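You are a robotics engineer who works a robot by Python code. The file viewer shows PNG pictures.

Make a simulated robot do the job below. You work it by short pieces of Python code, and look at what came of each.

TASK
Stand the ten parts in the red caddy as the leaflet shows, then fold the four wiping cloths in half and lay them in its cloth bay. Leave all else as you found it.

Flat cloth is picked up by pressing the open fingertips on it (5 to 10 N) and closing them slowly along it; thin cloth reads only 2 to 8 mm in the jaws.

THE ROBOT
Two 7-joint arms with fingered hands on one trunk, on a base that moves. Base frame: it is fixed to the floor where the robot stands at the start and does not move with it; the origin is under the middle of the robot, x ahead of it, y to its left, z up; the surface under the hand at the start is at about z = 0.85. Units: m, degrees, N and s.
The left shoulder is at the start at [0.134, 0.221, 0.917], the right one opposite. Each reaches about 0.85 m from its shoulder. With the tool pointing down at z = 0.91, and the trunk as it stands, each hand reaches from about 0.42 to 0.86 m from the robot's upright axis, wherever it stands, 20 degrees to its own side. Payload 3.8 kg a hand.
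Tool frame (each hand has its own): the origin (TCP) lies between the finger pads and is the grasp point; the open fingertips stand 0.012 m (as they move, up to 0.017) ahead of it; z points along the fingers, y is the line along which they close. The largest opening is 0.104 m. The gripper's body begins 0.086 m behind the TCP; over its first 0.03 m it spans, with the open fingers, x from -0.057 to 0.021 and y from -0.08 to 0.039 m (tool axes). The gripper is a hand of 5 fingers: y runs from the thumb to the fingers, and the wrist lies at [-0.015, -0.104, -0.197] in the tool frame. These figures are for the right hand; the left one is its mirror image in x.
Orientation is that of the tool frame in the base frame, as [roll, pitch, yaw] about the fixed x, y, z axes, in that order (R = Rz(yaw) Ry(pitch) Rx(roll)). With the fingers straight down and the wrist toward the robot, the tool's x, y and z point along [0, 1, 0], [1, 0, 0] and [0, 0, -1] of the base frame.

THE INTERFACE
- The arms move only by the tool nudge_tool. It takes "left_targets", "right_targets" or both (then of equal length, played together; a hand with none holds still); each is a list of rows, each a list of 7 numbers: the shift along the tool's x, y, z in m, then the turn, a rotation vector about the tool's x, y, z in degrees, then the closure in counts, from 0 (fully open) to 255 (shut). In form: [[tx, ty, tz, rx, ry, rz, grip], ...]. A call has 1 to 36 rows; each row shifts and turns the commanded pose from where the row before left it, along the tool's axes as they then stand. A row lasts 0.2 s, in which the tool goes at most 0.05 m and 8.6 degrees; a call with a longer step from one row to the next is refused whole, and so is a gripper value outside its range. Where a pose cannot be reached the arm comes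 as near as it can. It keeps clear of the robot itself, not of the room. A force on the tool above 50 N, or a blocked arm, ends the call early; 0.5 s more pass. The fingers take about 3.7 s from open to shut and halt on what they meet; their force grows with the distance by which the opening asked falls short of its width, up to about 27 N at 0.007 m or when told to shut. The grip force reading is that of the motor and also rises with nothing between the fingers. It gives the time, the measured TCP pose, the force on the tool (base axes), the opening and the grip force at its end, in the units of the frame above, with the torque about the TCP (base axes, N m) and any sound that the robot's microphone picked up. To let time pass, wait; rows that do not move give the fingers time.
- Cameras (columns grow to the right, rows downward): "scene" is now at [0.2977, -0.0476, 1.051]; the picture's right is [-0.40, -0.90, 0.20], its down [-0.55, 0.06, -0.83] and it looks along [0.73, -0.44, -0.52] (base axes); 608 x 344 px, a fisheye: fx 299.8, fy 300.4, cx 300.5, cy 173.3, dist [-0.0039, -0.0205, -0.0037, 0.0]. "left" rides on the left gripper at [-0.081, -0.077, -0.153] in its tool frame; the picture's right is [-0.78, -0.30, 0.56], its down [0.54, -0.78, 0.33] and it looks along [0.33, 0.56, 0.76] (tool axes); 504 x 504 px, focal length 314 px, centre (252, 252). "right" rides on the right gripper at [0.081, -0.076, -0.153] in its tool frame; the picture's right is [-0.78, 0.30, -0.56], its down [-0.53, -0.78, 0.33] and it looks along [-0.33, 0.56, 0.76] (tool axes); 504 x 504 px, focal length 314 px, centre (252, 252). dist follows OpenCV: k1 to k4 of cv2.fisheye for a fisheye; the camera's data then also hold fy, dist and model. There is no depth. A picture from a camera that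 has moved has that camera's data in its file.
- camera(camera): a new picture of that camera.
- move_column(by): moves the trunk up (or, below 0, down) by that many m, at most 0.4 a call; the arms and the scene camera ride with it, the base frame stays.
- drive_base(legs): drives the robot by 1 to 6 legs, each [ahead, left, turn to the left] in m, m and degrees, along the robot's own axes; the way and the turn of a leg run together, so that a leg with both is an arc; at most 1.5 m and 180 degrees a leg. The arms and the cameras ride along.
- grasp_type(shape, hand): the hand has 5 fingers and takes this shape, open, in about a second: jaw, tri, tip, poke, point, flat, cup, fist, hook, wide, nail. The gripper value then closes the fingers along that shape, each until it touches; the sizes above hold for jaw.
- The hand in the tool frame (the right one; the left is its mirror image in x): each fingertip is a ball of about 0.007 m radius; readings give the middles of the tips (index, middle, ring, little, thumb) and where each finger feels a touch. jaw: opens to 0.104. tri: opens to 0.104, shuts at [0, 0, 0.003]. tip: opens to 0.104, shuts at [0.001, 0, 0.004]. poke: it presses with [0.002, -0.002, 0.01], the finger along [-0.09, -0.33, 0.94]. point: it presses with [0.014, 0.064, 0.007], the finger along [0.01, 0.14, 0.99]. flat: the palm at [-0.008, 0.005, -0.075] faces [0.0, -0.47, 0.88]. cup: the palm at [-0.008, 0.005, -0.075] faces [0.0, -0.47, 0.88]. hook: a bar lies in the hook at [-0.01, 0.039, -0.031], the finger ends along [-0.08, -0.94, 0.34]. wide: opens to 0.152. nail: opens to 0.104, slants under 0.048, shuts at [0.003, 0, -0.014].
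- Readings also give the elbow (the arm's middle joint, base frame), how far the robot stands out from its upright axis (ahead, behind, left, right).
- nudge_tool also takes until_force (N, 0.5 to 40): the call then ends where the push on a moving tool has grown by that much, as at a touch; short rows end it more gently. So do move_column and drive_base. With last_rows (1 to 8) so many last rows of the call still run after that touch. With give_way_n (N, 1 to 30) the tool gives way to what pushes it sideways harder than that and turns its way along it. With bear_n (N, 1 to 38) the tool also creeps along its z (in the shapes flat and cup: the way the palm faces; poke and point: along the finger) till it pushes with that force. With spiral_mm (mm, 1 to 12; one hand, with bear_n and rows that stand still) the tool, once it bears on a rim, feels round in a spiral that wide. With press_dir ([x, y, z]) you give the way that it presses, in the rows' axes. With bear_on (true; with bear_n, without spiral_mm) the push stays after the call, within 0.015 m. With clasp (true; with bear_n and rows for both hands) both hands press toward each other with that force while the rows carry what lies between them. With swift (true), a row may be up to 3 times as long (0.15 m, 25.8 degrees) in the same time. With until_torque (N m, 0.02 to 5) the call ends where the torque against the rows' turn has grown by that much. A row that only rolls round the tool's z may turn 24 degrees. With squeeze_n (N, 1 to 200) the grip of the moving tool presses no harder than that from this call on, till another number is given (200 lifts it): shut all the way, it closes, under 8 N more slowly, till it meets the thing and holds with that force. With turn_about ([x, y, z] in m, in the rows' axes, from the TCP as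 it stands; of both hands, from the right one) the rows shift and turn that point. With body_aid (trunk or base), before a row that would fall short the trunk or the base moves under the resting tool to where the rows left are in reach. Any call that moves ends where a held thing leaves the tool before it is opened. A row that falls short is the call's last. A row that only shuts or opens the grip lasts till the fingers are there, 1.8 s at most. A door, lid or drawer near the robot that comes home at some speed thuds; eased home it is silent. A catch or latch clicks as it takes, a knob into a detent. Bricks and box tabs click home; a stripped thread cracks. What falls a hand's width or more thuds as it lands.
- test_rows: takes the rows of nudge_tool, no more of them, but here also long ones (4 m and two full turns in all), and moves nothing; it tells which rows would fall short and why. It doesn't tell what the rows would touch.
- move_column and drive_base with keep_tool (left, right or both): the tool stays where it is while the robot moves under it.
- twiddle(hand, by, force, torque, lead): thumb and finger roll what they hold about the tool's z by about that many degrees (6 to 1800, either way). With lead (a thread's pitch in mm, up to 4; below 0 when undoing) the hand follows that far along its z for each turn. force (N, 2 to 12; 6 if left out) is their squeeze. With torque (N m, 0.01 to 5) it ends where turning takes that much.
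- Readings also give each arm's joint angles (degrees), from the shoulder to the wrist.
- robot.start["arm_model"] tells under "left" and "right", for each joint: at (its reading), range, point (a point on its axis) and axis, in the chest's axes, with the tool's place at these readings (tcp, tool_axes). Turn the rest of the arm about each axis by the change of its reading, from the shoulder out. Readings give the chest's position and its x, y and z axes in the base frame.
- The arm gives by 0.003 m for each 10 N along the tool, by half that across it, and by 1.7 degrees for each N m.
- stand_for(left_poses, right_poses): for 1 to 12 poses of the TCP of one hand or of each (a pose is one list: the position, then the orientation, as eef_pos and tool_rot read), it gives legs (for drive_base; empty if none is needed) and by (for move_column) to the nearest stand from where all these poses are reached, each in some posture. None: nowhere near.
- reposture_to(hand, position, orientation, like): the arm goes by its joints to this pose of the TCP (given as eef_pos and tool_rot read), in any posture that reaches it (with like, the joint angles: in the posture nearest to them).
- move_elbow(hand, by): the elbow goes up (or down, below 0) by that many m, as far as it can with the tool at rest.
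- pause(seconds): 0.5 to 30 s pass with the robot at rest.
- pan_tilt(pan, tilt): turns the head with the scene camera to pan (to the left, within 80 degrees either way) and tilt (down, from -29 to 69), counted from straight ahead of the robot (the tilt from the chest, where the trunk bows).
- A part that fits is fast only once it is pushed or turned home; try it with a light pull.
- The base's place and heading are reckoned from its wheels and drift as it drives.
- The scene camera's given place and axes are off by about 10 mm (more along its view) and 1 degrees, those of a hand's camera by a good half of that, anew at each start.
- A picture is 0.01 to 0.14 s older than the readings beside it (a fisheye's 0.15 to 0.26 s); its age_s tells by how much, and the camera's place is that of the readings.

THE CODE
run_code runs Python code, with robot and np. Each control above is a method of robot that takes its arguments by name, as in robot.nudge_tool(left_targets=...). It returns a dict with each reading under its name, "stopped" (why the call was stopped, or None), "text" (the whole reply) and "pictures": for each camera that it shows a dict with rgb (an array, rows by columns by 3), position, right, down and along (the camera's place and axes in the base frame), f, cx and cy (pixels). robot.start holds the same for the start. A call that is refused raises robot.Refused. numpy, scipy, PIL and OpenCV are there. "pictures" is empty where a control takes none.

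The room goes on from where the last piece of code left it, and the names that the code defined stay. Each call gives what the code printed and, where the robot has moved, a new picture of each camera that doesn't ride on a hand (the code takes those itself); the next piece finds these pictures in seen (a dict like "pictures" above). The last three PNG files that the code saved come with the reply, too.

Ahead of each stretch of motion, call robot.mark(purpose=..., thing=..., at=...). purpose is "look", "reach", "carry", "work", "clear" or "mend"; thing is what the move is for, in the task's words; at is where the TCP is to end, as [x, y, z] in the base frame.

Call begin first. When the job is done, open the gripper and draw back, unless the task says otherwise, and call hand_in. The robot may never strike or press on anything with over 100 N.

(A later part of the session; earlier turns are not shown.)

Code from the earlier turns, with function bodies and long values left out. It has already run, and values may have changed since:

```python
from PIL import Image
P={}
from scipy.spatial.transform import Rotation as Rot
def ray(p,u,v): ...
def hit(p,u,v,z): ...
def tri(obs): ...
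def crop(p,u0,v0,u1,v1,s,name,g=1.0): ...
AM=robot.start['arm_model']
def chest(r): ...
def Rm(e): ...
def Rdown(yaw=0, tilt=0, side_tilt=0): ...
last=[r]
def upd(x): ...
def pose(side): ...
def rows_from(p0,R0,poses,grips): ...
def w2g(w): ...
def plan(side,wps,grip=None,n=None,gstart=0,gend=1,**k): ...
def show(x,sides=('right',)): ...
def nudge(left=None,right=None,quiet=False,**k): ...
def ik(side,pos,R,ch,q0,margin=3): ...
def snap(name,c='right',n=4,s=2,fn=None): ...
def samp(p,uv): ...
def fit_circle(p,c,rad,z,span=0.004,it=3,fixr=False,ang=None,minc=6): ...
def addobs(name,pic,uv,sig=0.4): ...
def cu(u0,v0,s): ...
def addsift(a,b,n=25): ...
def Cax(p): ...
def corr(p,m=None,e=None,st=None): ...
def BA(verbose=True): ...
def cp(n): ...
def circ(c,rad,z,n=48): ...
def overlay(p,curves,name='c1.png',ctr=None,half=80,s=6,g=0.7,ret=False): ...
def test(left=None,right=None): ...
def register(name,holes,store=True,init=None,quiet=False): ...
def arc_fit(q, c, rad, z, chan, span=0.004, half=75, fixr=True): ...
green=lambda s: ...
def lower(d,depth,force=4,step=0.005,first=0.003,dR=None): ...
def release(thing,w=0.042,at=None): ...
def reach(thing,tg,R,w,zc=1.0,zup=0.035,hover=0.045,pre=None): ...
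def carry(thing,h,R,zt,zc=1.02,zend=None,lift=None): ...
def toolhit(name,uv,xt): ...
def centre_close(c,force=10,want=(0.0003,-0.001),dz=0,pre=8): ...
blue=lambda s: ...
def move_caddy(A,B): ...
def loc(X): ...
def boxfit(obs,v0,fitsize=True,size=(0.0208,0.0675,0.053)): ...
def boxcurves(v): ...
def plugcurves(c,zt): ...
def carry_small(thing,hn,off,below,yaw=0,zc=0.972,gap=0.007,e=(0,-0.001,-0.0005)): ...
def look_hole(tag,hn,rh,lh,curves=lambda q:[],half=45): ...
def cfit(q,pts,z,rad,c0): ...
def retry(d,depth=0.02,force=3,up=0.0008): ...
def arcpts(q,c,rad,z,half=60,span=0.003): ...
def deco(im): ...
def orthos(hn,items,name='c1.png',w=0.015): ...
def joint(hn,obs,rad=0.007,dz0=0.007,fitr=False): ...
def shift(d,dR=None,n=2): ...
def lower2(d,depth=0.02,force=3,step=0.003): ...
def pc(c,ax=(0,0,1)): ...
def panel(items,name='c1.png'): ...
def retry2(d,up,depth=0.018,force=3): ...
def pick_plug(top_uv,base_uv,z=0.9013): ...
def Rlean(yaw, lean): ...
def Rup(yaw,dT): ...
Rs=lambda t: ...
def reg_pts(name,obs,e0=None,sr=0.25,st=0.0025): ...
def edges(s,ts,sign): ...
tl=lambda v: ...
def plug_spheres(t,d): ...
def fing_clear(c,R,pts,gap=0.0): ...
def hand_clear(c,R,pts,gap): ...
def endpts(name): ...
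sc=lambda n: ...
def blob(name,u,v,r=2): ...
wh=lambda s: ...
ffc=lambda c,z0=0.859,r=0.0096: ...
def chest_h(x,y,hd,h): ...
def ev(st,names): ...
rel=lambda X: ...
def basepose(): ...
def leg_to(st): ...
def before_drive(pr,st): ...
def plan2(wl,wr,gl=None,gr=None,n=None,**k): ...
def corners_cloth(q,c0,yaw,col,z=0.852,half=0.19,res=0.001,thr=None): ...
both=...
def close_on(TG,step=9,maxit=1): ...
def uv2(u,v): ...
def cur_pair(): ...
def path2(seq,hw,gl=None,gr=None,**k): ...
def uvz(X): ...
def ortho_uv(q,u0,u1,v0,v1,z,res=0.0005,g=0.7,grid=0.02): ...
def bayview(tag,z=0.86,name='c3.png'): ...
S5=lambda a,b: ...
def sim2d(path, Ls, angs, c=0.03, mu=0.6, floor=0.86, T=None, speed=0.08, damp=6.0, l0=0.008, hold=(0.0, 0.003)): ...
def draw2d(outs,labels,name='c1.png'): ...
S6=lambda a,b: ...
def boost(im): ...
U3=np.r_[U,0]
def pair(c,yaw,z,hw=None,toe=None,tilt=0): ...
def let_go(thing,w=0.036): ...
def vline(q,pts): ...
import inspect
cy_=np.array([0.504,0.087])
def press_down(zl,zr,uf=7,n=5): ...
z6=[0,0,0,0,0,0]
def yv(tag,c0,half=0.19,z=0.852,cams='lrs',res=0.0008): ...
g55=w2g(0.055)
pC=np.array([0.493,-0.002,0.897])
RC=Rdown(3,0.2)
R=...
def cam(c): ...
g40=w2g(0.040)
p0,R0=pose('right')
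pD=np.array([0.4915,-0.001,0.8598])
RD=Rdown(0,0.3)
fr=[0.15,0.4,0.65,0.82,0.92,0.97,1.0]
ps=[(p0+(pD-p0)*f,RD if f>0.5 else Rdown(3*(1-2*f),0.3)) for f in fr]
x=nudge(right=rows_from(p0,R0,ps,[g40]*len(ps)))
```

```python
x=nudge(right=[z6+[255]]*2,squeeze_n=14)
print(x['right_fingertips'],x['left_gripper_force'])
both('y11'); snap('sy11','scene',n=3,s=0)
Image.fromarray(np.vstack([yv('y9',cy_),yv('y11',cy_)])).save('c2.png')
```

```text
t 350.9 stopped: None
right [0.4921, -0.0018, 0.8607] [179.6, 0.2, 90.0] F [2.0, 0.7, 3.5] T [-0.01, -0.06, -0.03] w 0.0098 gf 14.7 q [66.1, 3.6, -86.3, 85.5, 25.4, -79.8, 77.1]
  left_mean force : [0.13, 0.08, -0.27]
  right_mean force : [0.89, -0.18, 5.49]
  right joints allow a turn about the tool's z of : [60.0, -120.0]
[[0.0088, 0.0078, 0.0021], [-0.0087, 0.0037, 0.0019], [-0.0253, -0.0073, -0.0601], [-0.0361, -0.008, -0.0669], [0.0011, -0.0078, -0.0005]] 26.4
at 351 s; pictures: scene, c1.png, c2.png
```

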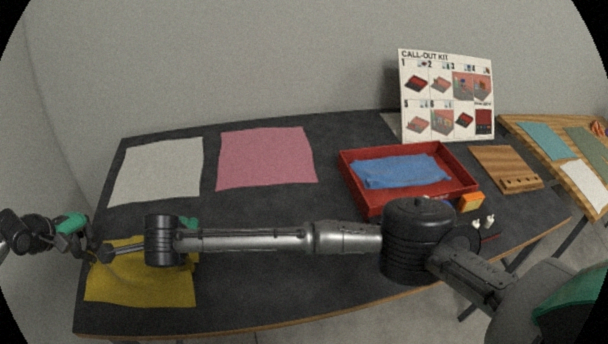

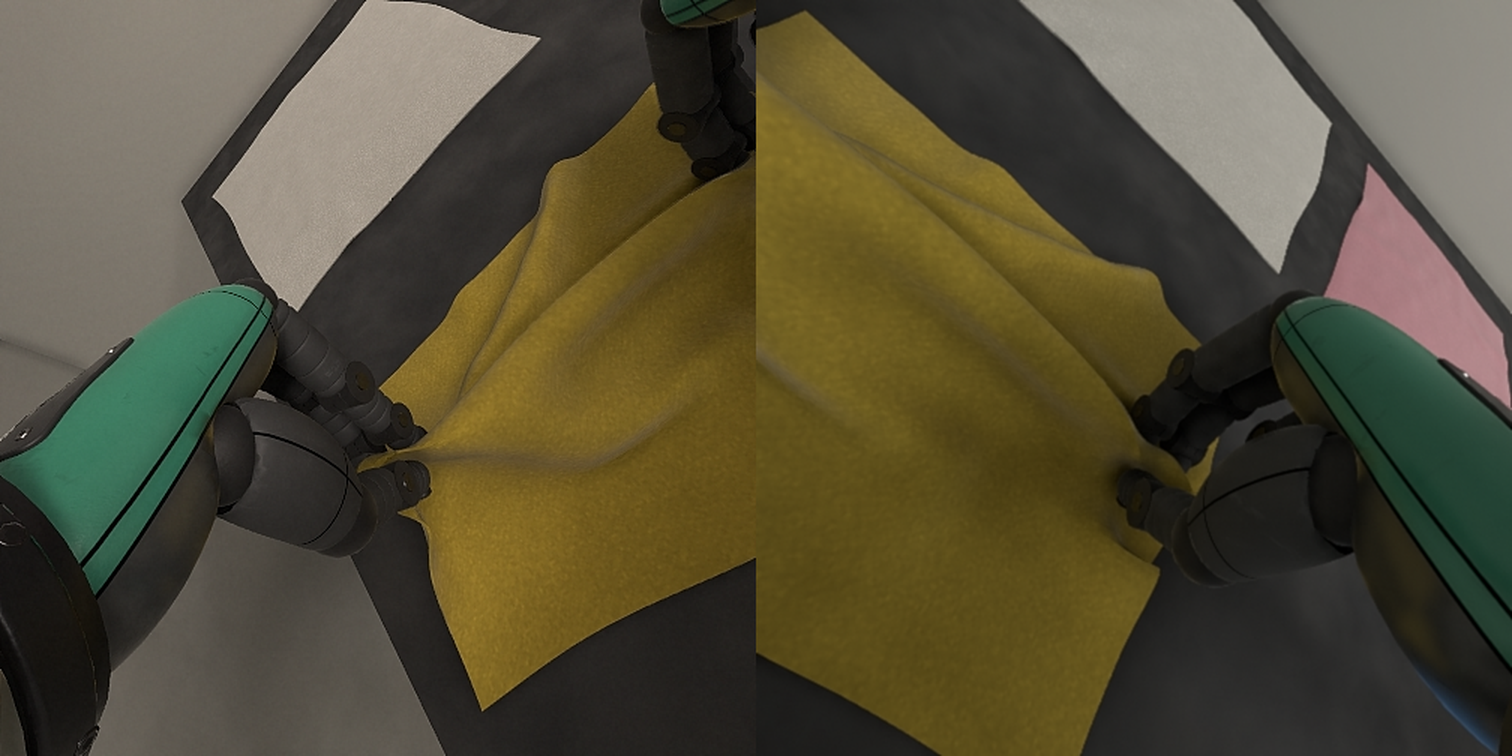

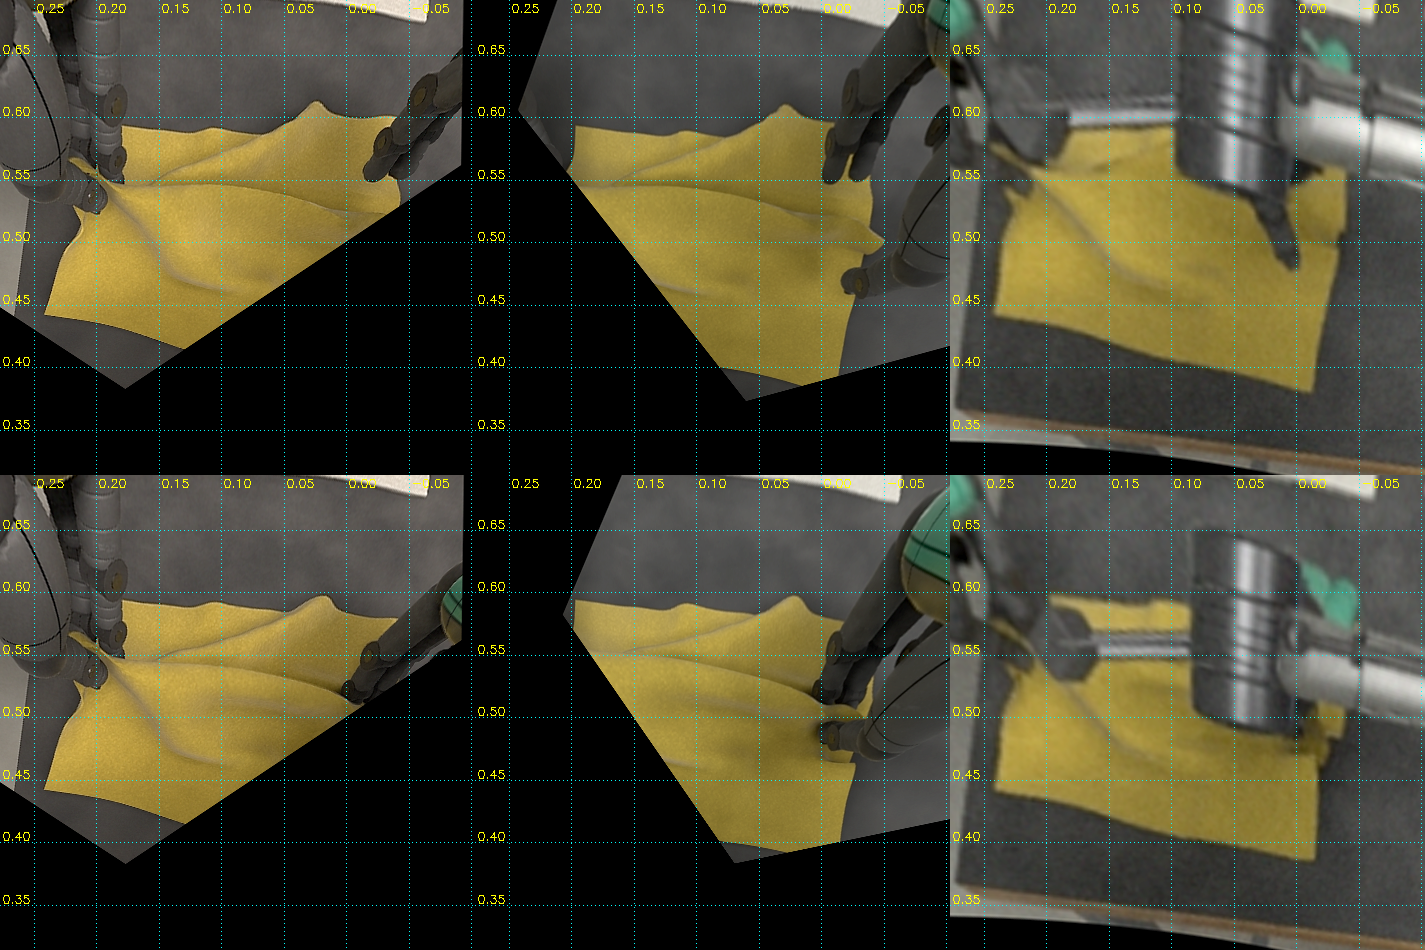

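```python
pl,Rl=pose('left'); prr,Rr=pose('right')
cE=np.array([0.505,0.088]); yE=-7.5
e1=pair(cE+[0,0.003],yE,0.93,hw=0.0975,tilt=2); e2=pair(cE+[0.005,0],yE,1.02,hw=0.099,tilt=6)
zs=np.array([0.003,0.007,0.013,0.021,0.031,0.043,0.056,0.070,0.085,0.10,0.115,0.129,0.141,0.151,0.157,0.16])
wl=[];wr=[]
for dz in zs:
    f=dz/0.16; zr=0.86+dz
    zl=np.interp(zr,[0.86,0.89,0.93,1.02],[pl[2],pl[2]+0.002,0.932,1.02])
    g=np.clip((f-0.1)/0.7,0,1)
    sl=lambda Ra,Rb,t: Ra@Rot.from_rotvec(Rot.from_matrix(Ra.T@Rb).as_rotvec()*t).as_matrix()
    wl.append((np.r_[pl[:2]+(e2['left'][0][:2]-pl[:2])*g,zl],sl(Rl,e2['left'][1],f)))
    wr.append((np.r_[prr[:2]+(e2['right'][0][:2]-prr[:2])*min(1,g*1.6),zr],sl(Rr,e2['right'][1],f)))
L=rows_from(pl,Rl,wl,[255]*len(wl)); R=rows_from(np.r_[prr[:2],0.8598],Rr,wr,[255]*len(wr))
robot.mark(purpose='work',thing='yellow wiping cloth',at=e2['right'][0].tolist())
if test(L,R):
    x=nudge(L,R); print(x['stands out'],x['left_fingertips'],x['right_fingertips'])
    both('y12'); snap('sy12','scene',n=4,s=0)
    Image.fromarray(P['sy12']['rgb'][120:344,0:300]).resize((1200,896),Image.LANCZOS).save('c2.png')
```

```text
TEST: every row is in reach
t 354.9 stopped: None
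left [0.5235, 0.1855, 1.0193] [173.9, -0.1, 71.3] F [-0.3, -0.3, -0.4] T [0.0, -0.06, 0.02] w 0.0 gf 26.8 q [12.3, 89.0, -8.7, 121.4, 70.6, -50.0, 27.0]
right [0.4975, -0.0099, 1.0204] [174.2, 0.2, 93.2] F [0.0, 0.3, -0.2] T [-0.01, -0.02, -0.01] w 0.0008 gf 13.9 q [78.3, 6.5, -76.3, 97.8, 33.8, -91.4, 71.3]
  left joints allow a turn about the tool's z of : [190.0, -140.0]
  right joints allow a turn about the tool's z of : [80.0, -150.0]
[0.52, 0.33, 0.58, 0.34] [[-0.0097, 0.0008, 0.0037], [0.0091, -0.0065, 0.0016], [0.0256, -0.0045, -0.0654], [0.038, -0.005, -0.0708], [-0.0038, -0.013, 0.0018]] [[0.0091, 0.005, 0.0034], [-0.0101, -0.0012, 0.0032], [-0.0247, -0.0044, -0.0647], [-0.0382, -0.0067, -0.0701], [0.0031, -0.0092, 0.0022]]
at 355 s; pictures: scene, c1.png, c2.png
```

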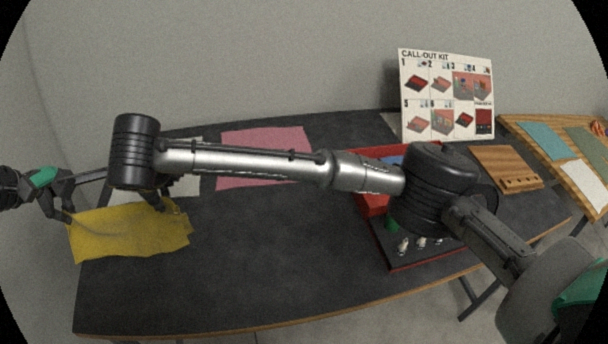

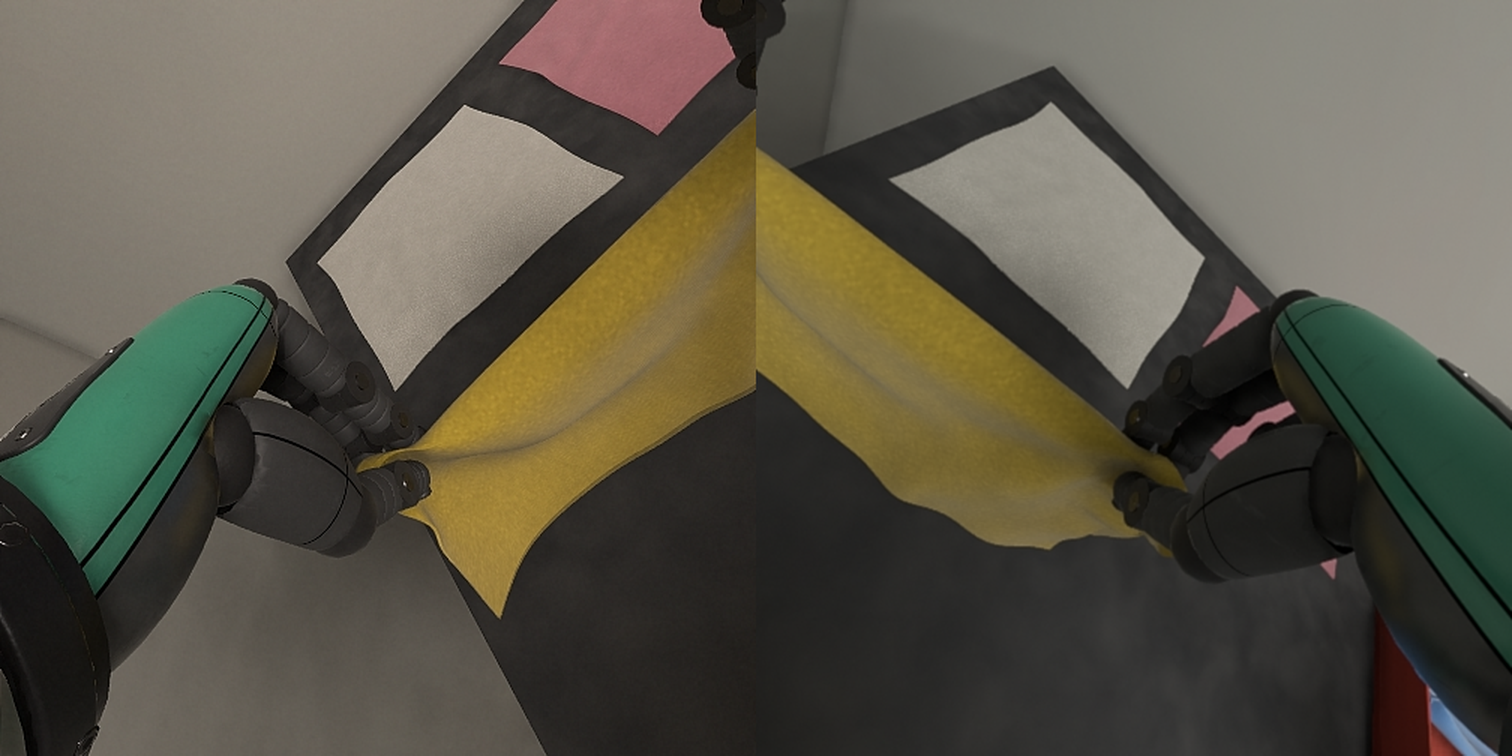

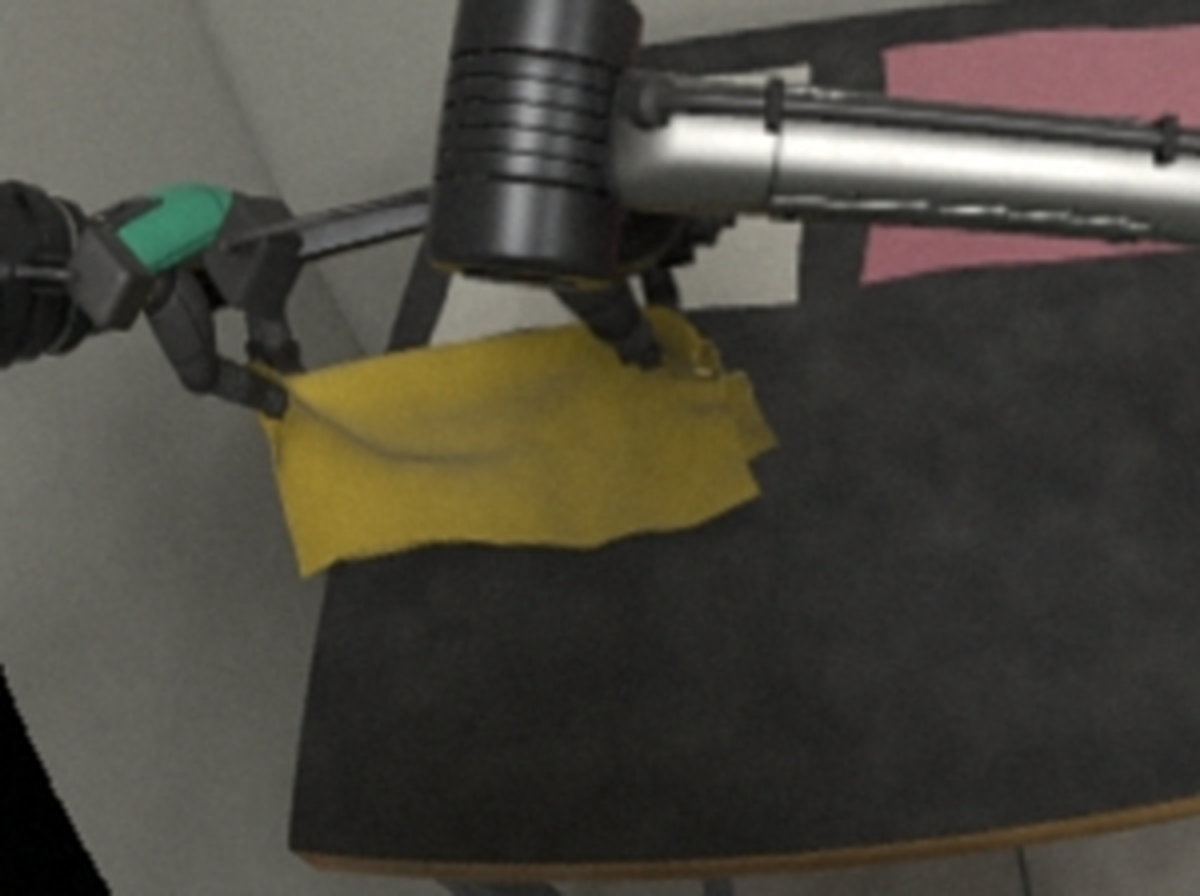

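```python
stA=np.array([-0.026,-0.35,-7.5])
hw=cur_pair()[2]; print(hw)
tgt=pair(uv2(0.69,-0.50),-7.5,1.055,hw=hw,tilt=26)
bd=before_drive(tgt,stA)
print({s:(bd[s][0].round(3),uvz(bd[s][0]).round(3)) for s in bd})
cB=(bd['left'][0]+bd['right'][0])/2
c0=cur_pair()[0]
L,R=path2([(c0[:2]+(cB[:2]-c0[:2])*np.array([0.45,0.4]),-7.5,1.04,16),(cB[:2],-7.5,1.055,26)],hw,vmax=0.03)
print(len(L)); test(L,R)
```

```text
0.09856109780232766
{'left': (array([ 0.666, -0.218,  1.055]), array([ 0.689, -0.129,  1.055])), 'right': (array([ 0.641, -0.413,  1.055]), array([ 0.689, -0.326,  1.055]))}
20
TEST: every row is in reach
at 355 s; pictures: scene
```

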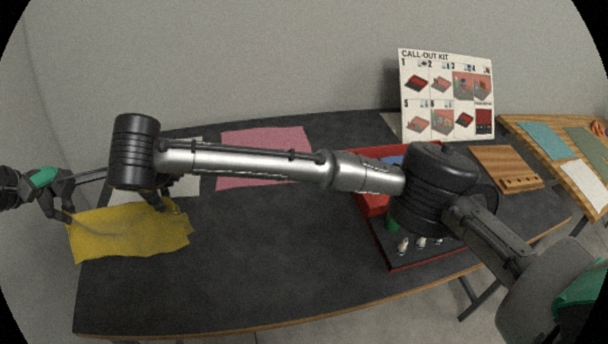

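```python
def simrows(side,rows,ch=None,q0=None,start=None):
    ch=chest() if ch is None else ch
    p,R_=pose(side) if start is None else start; q=np.array(last[0][side+'_joint angles']) if q0 is None else np.array(q0); out=[]
    for r in rows:
        p=p+R_@np.array(r[:3]); R_=R_@Rot.from_rotvec(np.radians(r[3:6])).as_matrix()
        q,e,a=ik(side,p,R_,ch,q); out.append(np.r_[q,e*1000,a])
    return np.array(out)
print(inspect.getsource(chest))
np.set_printoptions(suppress=True,linewidth=150)
print(simrows('left',L)[::2].round(0)); print(simrows('right',R)[::3].round(0))
```

```text
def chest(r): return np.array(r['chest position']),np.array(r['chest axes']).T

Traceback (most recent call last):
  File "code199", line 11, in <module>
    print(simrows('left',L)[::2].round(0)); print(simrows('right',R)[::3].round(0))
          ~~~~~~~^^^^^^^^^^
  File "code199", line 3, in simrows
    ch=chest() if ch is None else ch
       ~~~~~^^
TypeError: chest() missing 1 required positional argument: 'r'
at 355 s; pictures: none, as the robot has not moved
```

```python
def simrows(side,rows,ch=None,q0=None,start=None):
    ch=chest(last[0]) if ch is None else ch
    p,R_=pose(side) if start is None else start; q=np.array(last[0][side+'_joint angles']) if q0 is None else np.array(q0); out=[]
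    for r in rows:
        p=p+R_@np.array(r[:3]); R_=R_@Rot.from_rotvec(np.radians(r[3:6])).as_matrix()
        q,e,a=ik(side,p,R_,ch,q); out.append(np.r_[q,e*1000,a])
    return np.array(out)
print(simrows('left',L)[::2].round(0)); print(simrows('right',R)[::3].round(0)); print(AM['left']['range'])
```

```text
[[ 14.  86.  -9. 121.  69. -52.  26.   0.   0.]
 [ 23.  76. -14. 121.  62. -60.  27.   0.   0.]
 [ 33.  64. -22. 121.  52. -67.  29.   0.   0.]
 [ 41.  54. -29. 119.  43. -71.  32.   0.   0.]
 [ 46.  44. -34. 115.  34. -72.  34.   0.   0.]
 [ 51.  35. -40. 109.  27. -73.  36.   0.   0.]
 [ 55.  27. -44. 102.  21. -72.  38.   0.   0.]
 [ 58.  18. -47.  94.  15. -70.  40.   0.   0.]
 [ 62.  11. -50.  85.  11. -67.  42.   0.   0.]
 [ 63.   7. -51.  79.   9. -64.  43.   0.   0.]]
[[ 78.   7. -76.  98.  34. -91.  71.   0.   0.]
 [ 78.  15. -75. 103.  33. -88.  69.   0.   0.]
 [ 77.  28. -73. 107.  32. -80.  64.   0.   0.]
 [ 76.  39. -71. 108.  33. -69.  59.   0.   0.]
 [ 74.  49. -69. 105.  36. -58.  52.   0.   0.]
 [ 74.  55. -68.  99.  42. -46.  43.   0.   0.]
 [ 74.  57. -68.  93.  47. -39.  36.   0.   0.]]
[[-66.0, 170.0], [-23.0, 147.0], [-147.0, 147.0], [2.0, 144.0], [-164.0, 164.0], [-115.0, 115.0], [-172.0, 172.0]]
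at 355 s; pictures: none, as the robot has not moved
```

```python
robot.mark(purpose='carry',thing='yellow wiping cloth',at=pair(uv2(0.59,-0.50),-7.5,0.89,hw=hw)['right'][0].tolist())
x=nudge(L,R)
print(x['left_gripper_force'],x['right_gripper_force'],x['stands out'])
if x['stopped'] is None and x['left_gripper_force']>5 and x['right_gripper_force']>5:
    lg=leg_to(stA); print(lg)
    x=upd(robot.drive_base(legs=[lg])); show(x,('left','right')); print(basepose())
    both('y13'); snap('sy13','scene',n=4,s=2,fn='c2.png')
    bayview('y13',z=0.905)
    print(uvz(cur_pair()[0]),cur_pair())
```

```text
t 359.7 stopped: None
left [0.6664, -0.2176, 1.0551] [154.1, 0.0, 71.4] F [0.5, -0.4, -0.5] T [0.0, 0.0, -0.02] w 0.0 gf 27.0 q [63.3, 6.0, -50.4, 78.9, 8.0, -64.4, 42.6]
right [0.641, -0.4133, 1.053] [154.0, -0.1, 93.5] F [0.1, 0.2, -0.2] T [-0.04, 0.0, -0.03] w 0.0006 gf 14.3 q [73.2, 57.0, -66.3, 92.5, 47.6, -38.9, 35.4]
  left joints allow a turn about the tool's z of : [90.0, -80.0]
  right joints allow a turn about the tool's z of : [150.0, -100.0]
27.0 14.3 [0.7, 0.33, 0.34, 0.52]
[0.0008050538197153449, -0.2727281464908735, 0.0]
t 362.2 stopped: None
left [0.6304, -0.4804, 1.0552] [154.0, 0.2, 71.5] F [0.3, -0.2, -0.3] T [0.0, 0.01, 0.0] w 0.0 gf 27.3 q [63.3, 6.0, -50.4, 78.9, 8.0, -64.4, 42.6]
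right [0.6052, -0.6765, 1.054] [154.0, 0.0, 93.7] F [0.1, 0.2, -0.2] T [-0.03, -0.02, -0.01] w 0.0006 gf 13.6 q [73.2, 57.0, -66.3, 92.5, 47.5, -39.0, 35.5]
[-0.028  -0.3449 -7.3   ]
[ 0.688  -0.4929  1.0546] (array([ 0.6178, -0.5785,  1.0546]), np.float64(-7.322711164928804), np.float64(0.09885627193051537))
at 363 s; pictures: scene, c1.png, c2.png, c3.png
```

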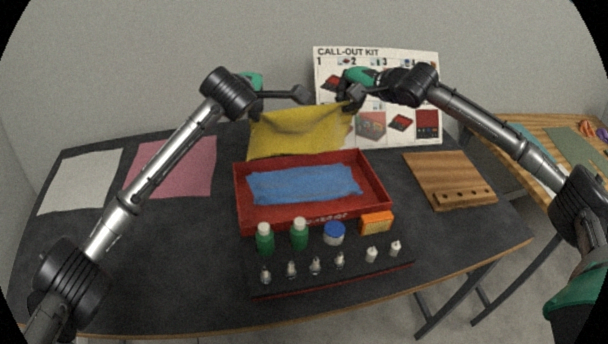

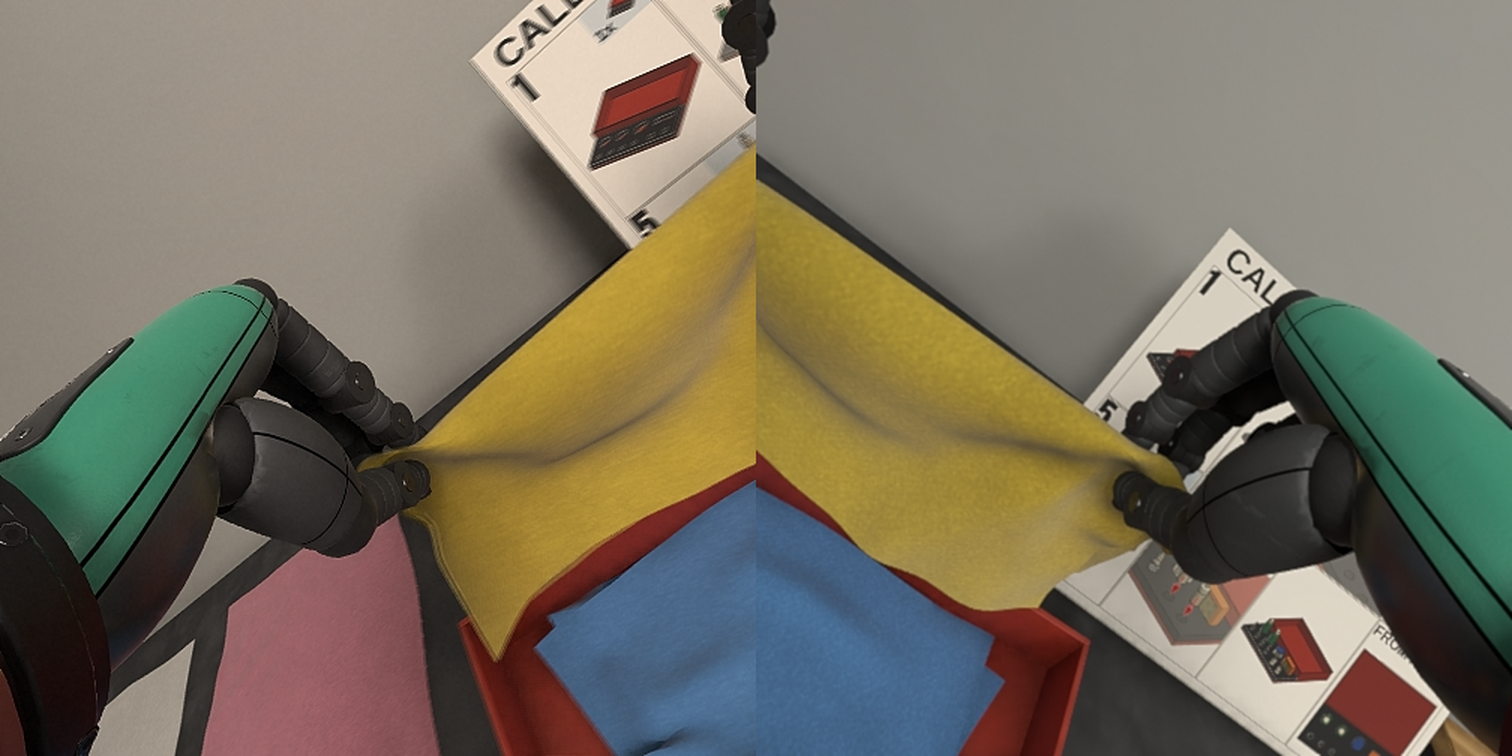

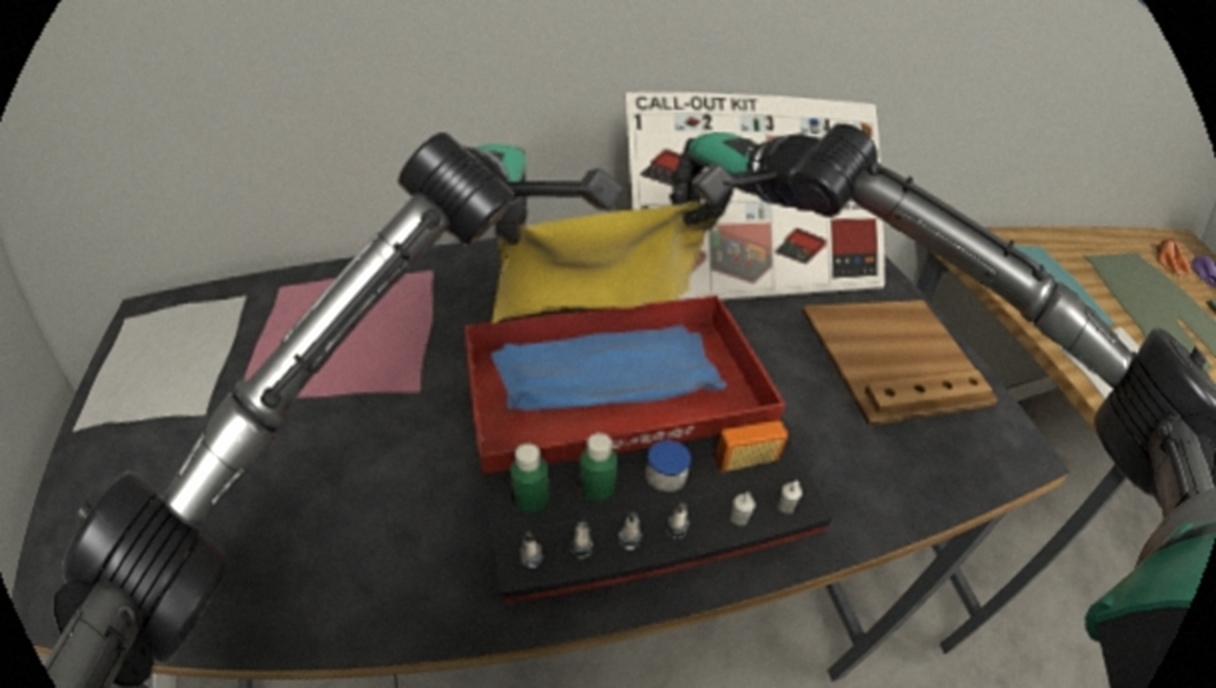

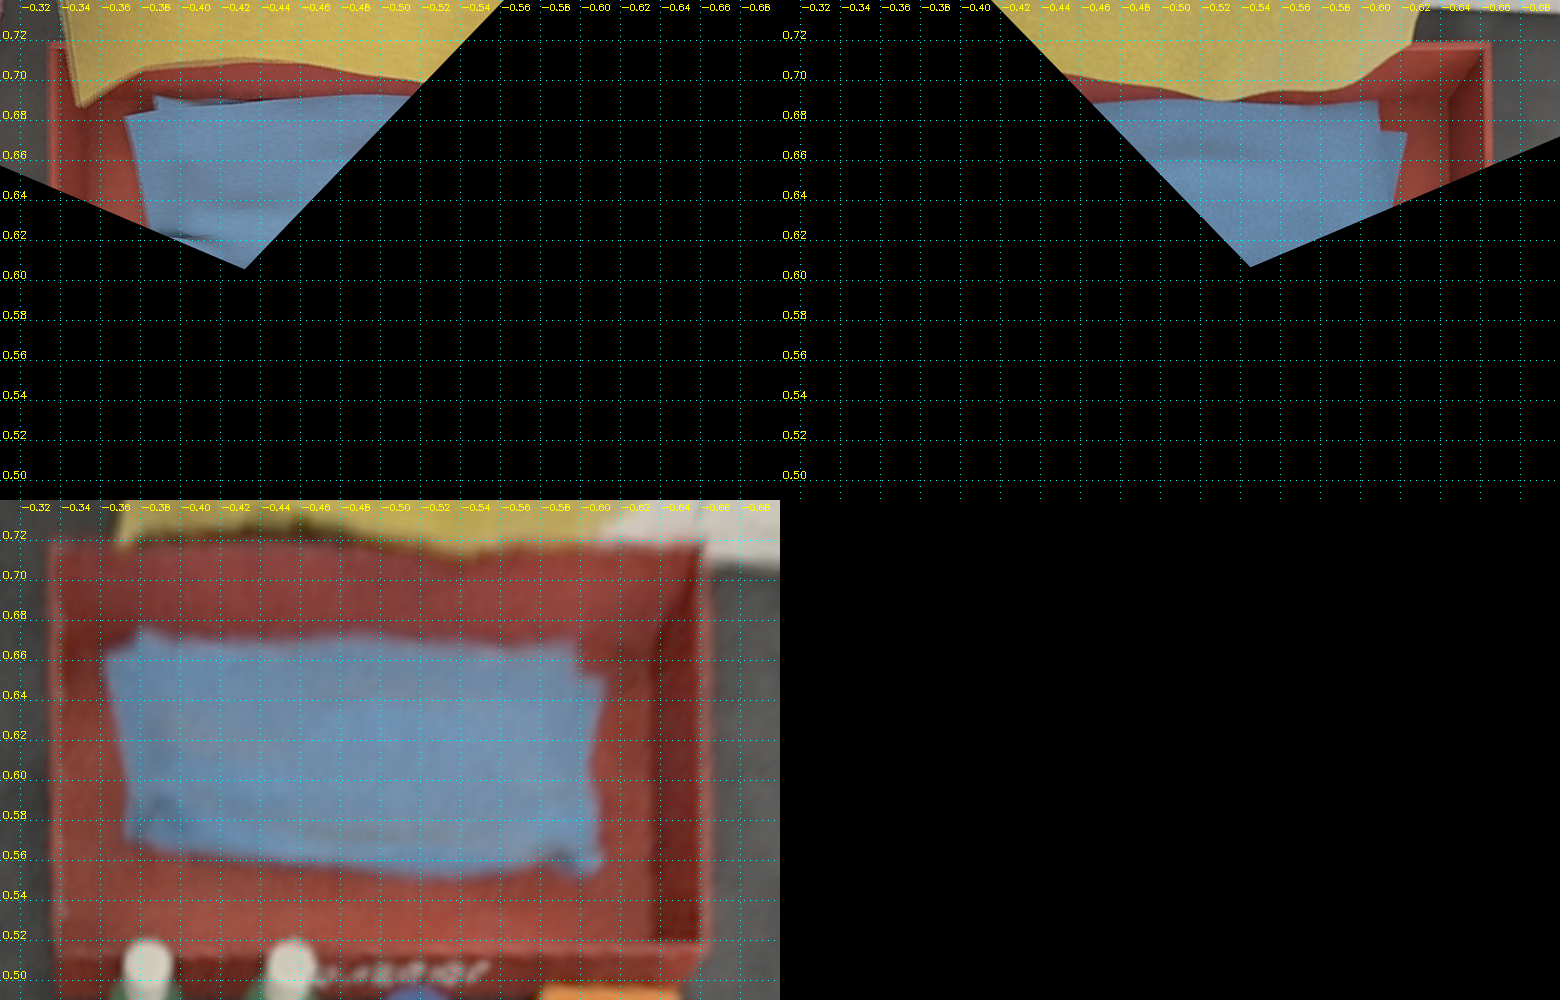

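```python
Image.fromarray(P['sy13']['rgb'][80:180,230:380]).resize((1350,900),Image.LANCZOS).save('c2.png')
both('y13')
```

```text
at 363 s; pictures: c2.png, c1.png
```

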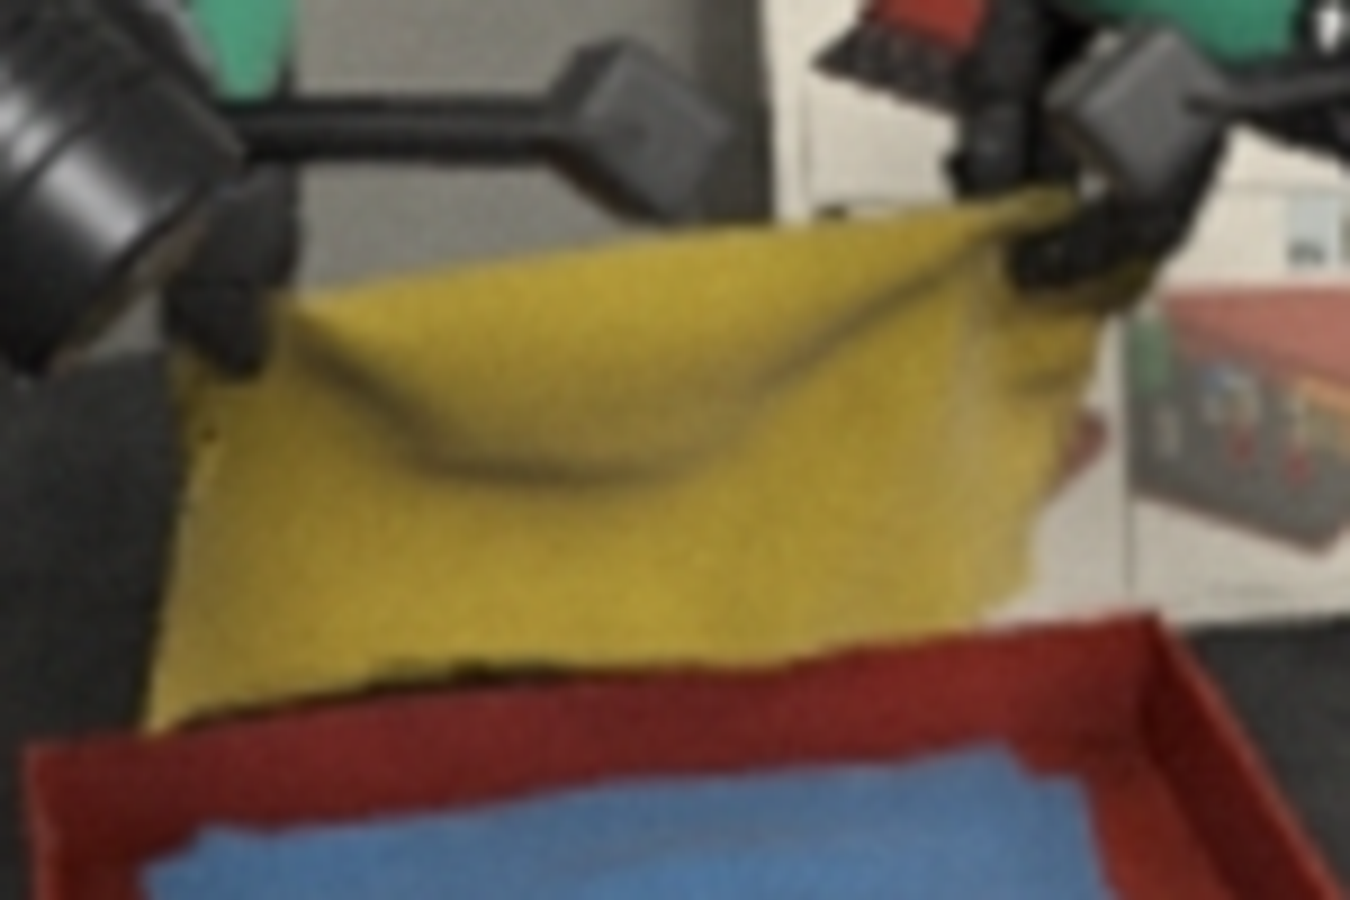

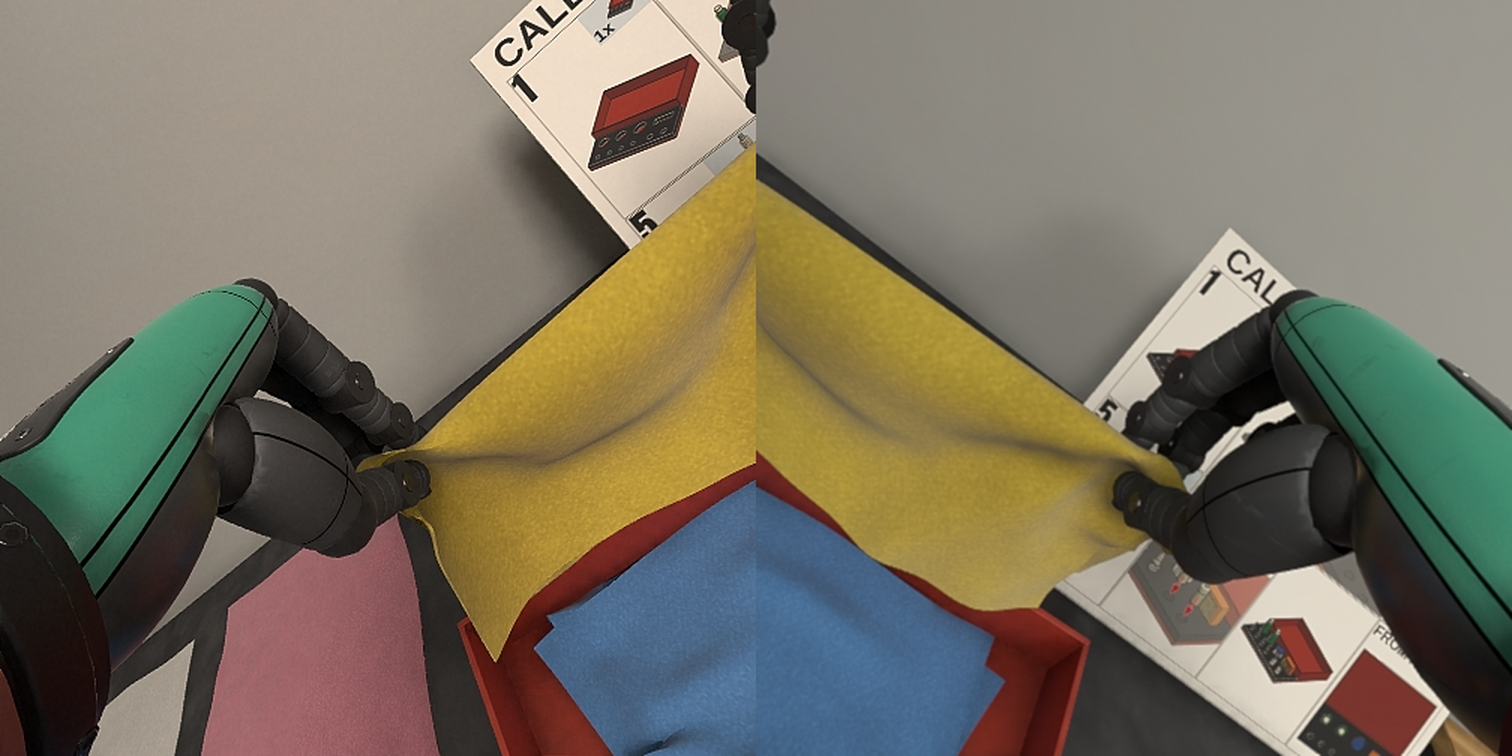

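```python
ql,qr,qs=cp('ly13'),cp('ry13'),cp('sy13')
S=lambda a,b:(qs,230+a/9-0.5,80+b/9-0.5)
for nm,obs in (('FL',[(ql,497/1.5,661/1.5),S(148,737)]),('FR',[(qr,(1040-756)/1.5,609/1.5),S(1027,590)])):
    X,e=tri(obs); print(nm,uvz(X).round(3),e)
def hit_u(q,a,b,u):
    d=ray(q,a,b); o=np.array(q['position']); t=(u-o@U3)/(d@U3); return o+d*t
for a,b in ((300,690),(480,662),(750,668),(900,635),(980,610)):
    q,aa,bb=S(a,b); print([uvz(hit_u(q,aa,bb,u)).round(3) for u in (0.68,0.70)])
print([uvz(hit(ql,a/1.5,b/1.5,0.945)).round(3) for a,b in ((530,600),(600,545),(750,467))],[uvz(hit(qr,(a-756)/1.5,b/1.5,0.945)).round(3) for a,b in ((800,495),(865,555),(980,608))])
```

```text
FL [ 0.659 -0.368  0.951] [array([1. , 0.2]), array([-0.3, -0.2])]
FR [ 0.701 -0.615  0.931] [array([-2.6, -2.9]), array([1.2, 0. ])]
[array([ 0.68 , -0.408,  0.942]), array([ 0.7  , -0.41 ,  0.927])]
[array([ 0.68 , -0.455,  0.944]), array([ 0.7  , -0.458,  0.929])]
[array([ 0.68 , -0.527,  0.932]), array([ 0.7  , -0.533,  0.916])]
[array([ 0.68 , -0.568,  0.937]), array([ 0.7  , -0.575,  0.921])]
[array([ 0.68 , -0.59 ,  0.942]), array([ 0.7  , -0.598,  0.927])]
[array([ 0.678, -0.393,  0.945]), array([ 0.682, -0.436,  0.945]), array([ 0.673, -0.507,  0.945])] [array([ 0.672, -0.492,  0.945]), array([ 0.665, -0.529,  0.945]), array([ 0.673, -0.585,  0.945])]
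at 363 s; pictures: none, as the robot has not moved
```

```python
vc=-0.496
W=lambda u,z,t,v=None:(uv2(u,vc if v is None else v),-7.5,z,t)
L,R=path2([W(0.768,1.05,26),W(0.768,1.004,26),W(0.735,0.986,26),W(0.70,0.970,24)],hw,vmax=0.018,corner=0.012)
print(len(L))
if test(L,R):
    x=nudge(L,R); both('y14'); snap('sy14','scene',n=3,s=0); crop(P['sy14'],200,80,420,250,5,'c2.png')
```

```text
16
TEST: every row is in reach
t 366.7 stopped: None
left [0.6421, -0.4878, 0.9693] [156.2, -0.1, 71.5] F [0.8, -0.3, -0.6] T [-0.01, 0.03, -0.05] w 0.0 gf 27.4 q [65.5, 8.1, -64.0, 69.4, 10.3, -54.1, 53.6]
right [0.6167, -0.6838, 0.9688] [155.9, -0.4, 93.5] F [0.1, 0.3, -0.3] T [-0.03, -0.02, -0.03] w 0.0006 gf 13.9 q [64.9, 52.1, -65.6, 84.5, 42.5, -32.3, 35.2]
  left joints allow a turn about the tool's z of : [80.0, -70.0]
  right joints allow a turn about the tool's z of : [140.0, -10.0]
at 367 s; pictures: scene, c1.png, c2.png
```

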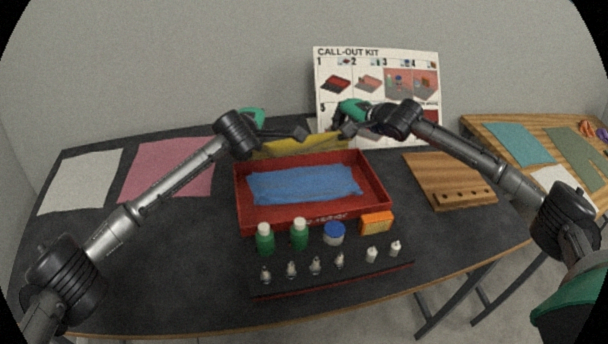

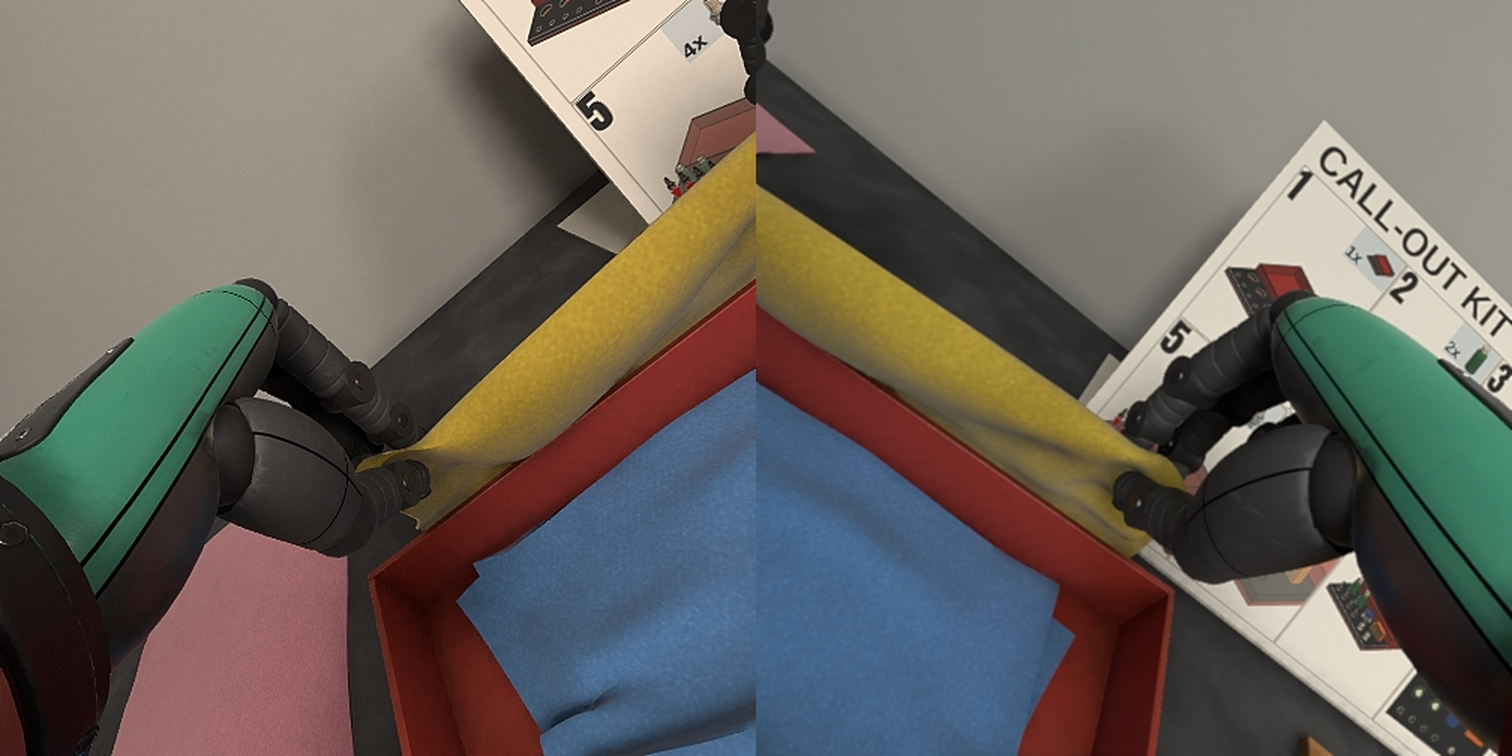

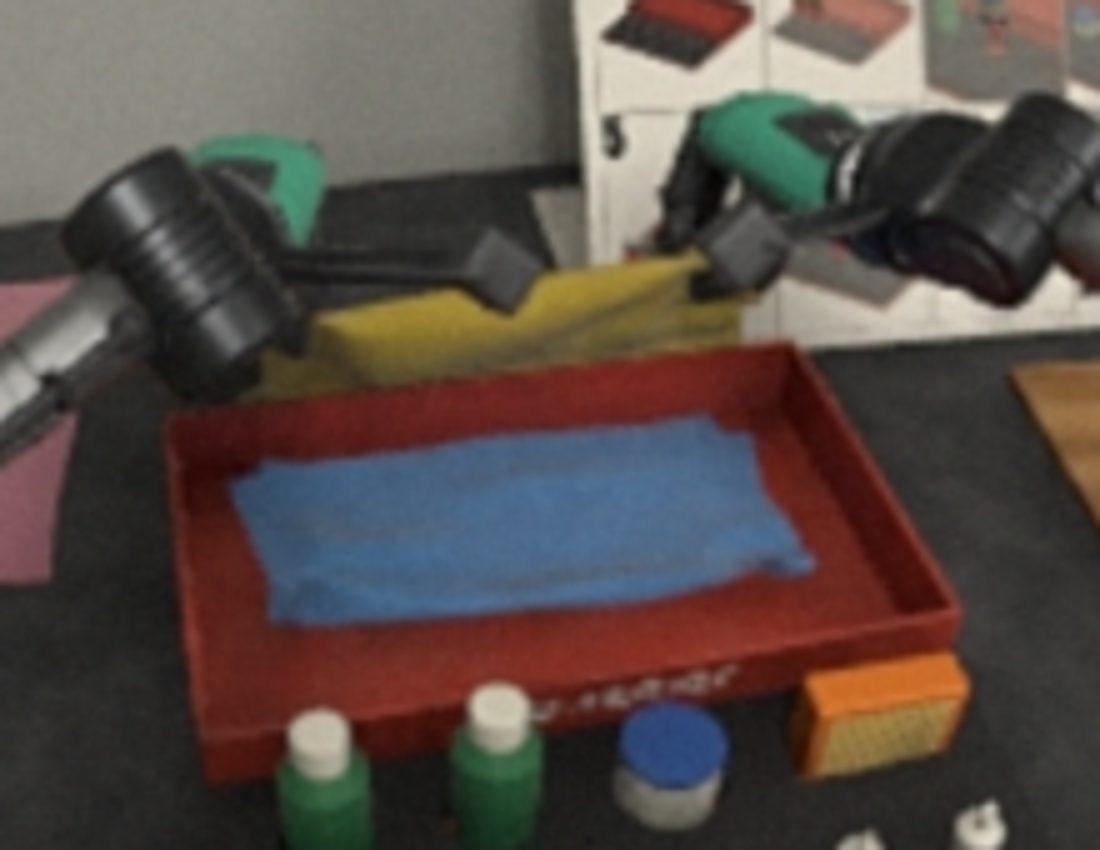

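```python
L,R=path2([W(0.66,0.941,18),W(0.625,0.914,11),W(0.60,0.898,6),W(0.577,0.889,3)],hw,vmax=0.016,corner=0.012)
print(len(L))
if test(L,R):
    x=nudge(L,R); both('y15'); snap('sy15','scene',n=3,s=0); crop(P['sy15'],200,80,420,250,5,'c2.png'); bayview('y15',z=0.868)
```

```text
14
TEST: every row is in reach
t 370.0 stopped: None
left [0.5203, -0.4689, 0.8887] [176.9, -0.1, 71.5] F [-0.2, -0.3, 0.6] T [-0.03, -0.05, 0.0] w 0.0 gf 27.3 q [57.6, 12.6, -65.5, 84.8, 21.3, -73.3, 52.1]
right [0.494, -0.6649, 0.8892] [177.1, 0.5, 93.3] F [0.3, 0.2, -0.1] T [0.01, 0.01, 0.0] w 0.0006 gf 13.7 q [61.6, 61.0, -70.8, 100.8, 49.5, -49.1, 37.4]
  left joints allow a turn about the tool's z of : [100.0, -80.0]
  right joints allow a turn about the tool's z of : [170.0, -120.0]
at 370 s; pictures: scene, c1.png, c2.png, c3.png
```

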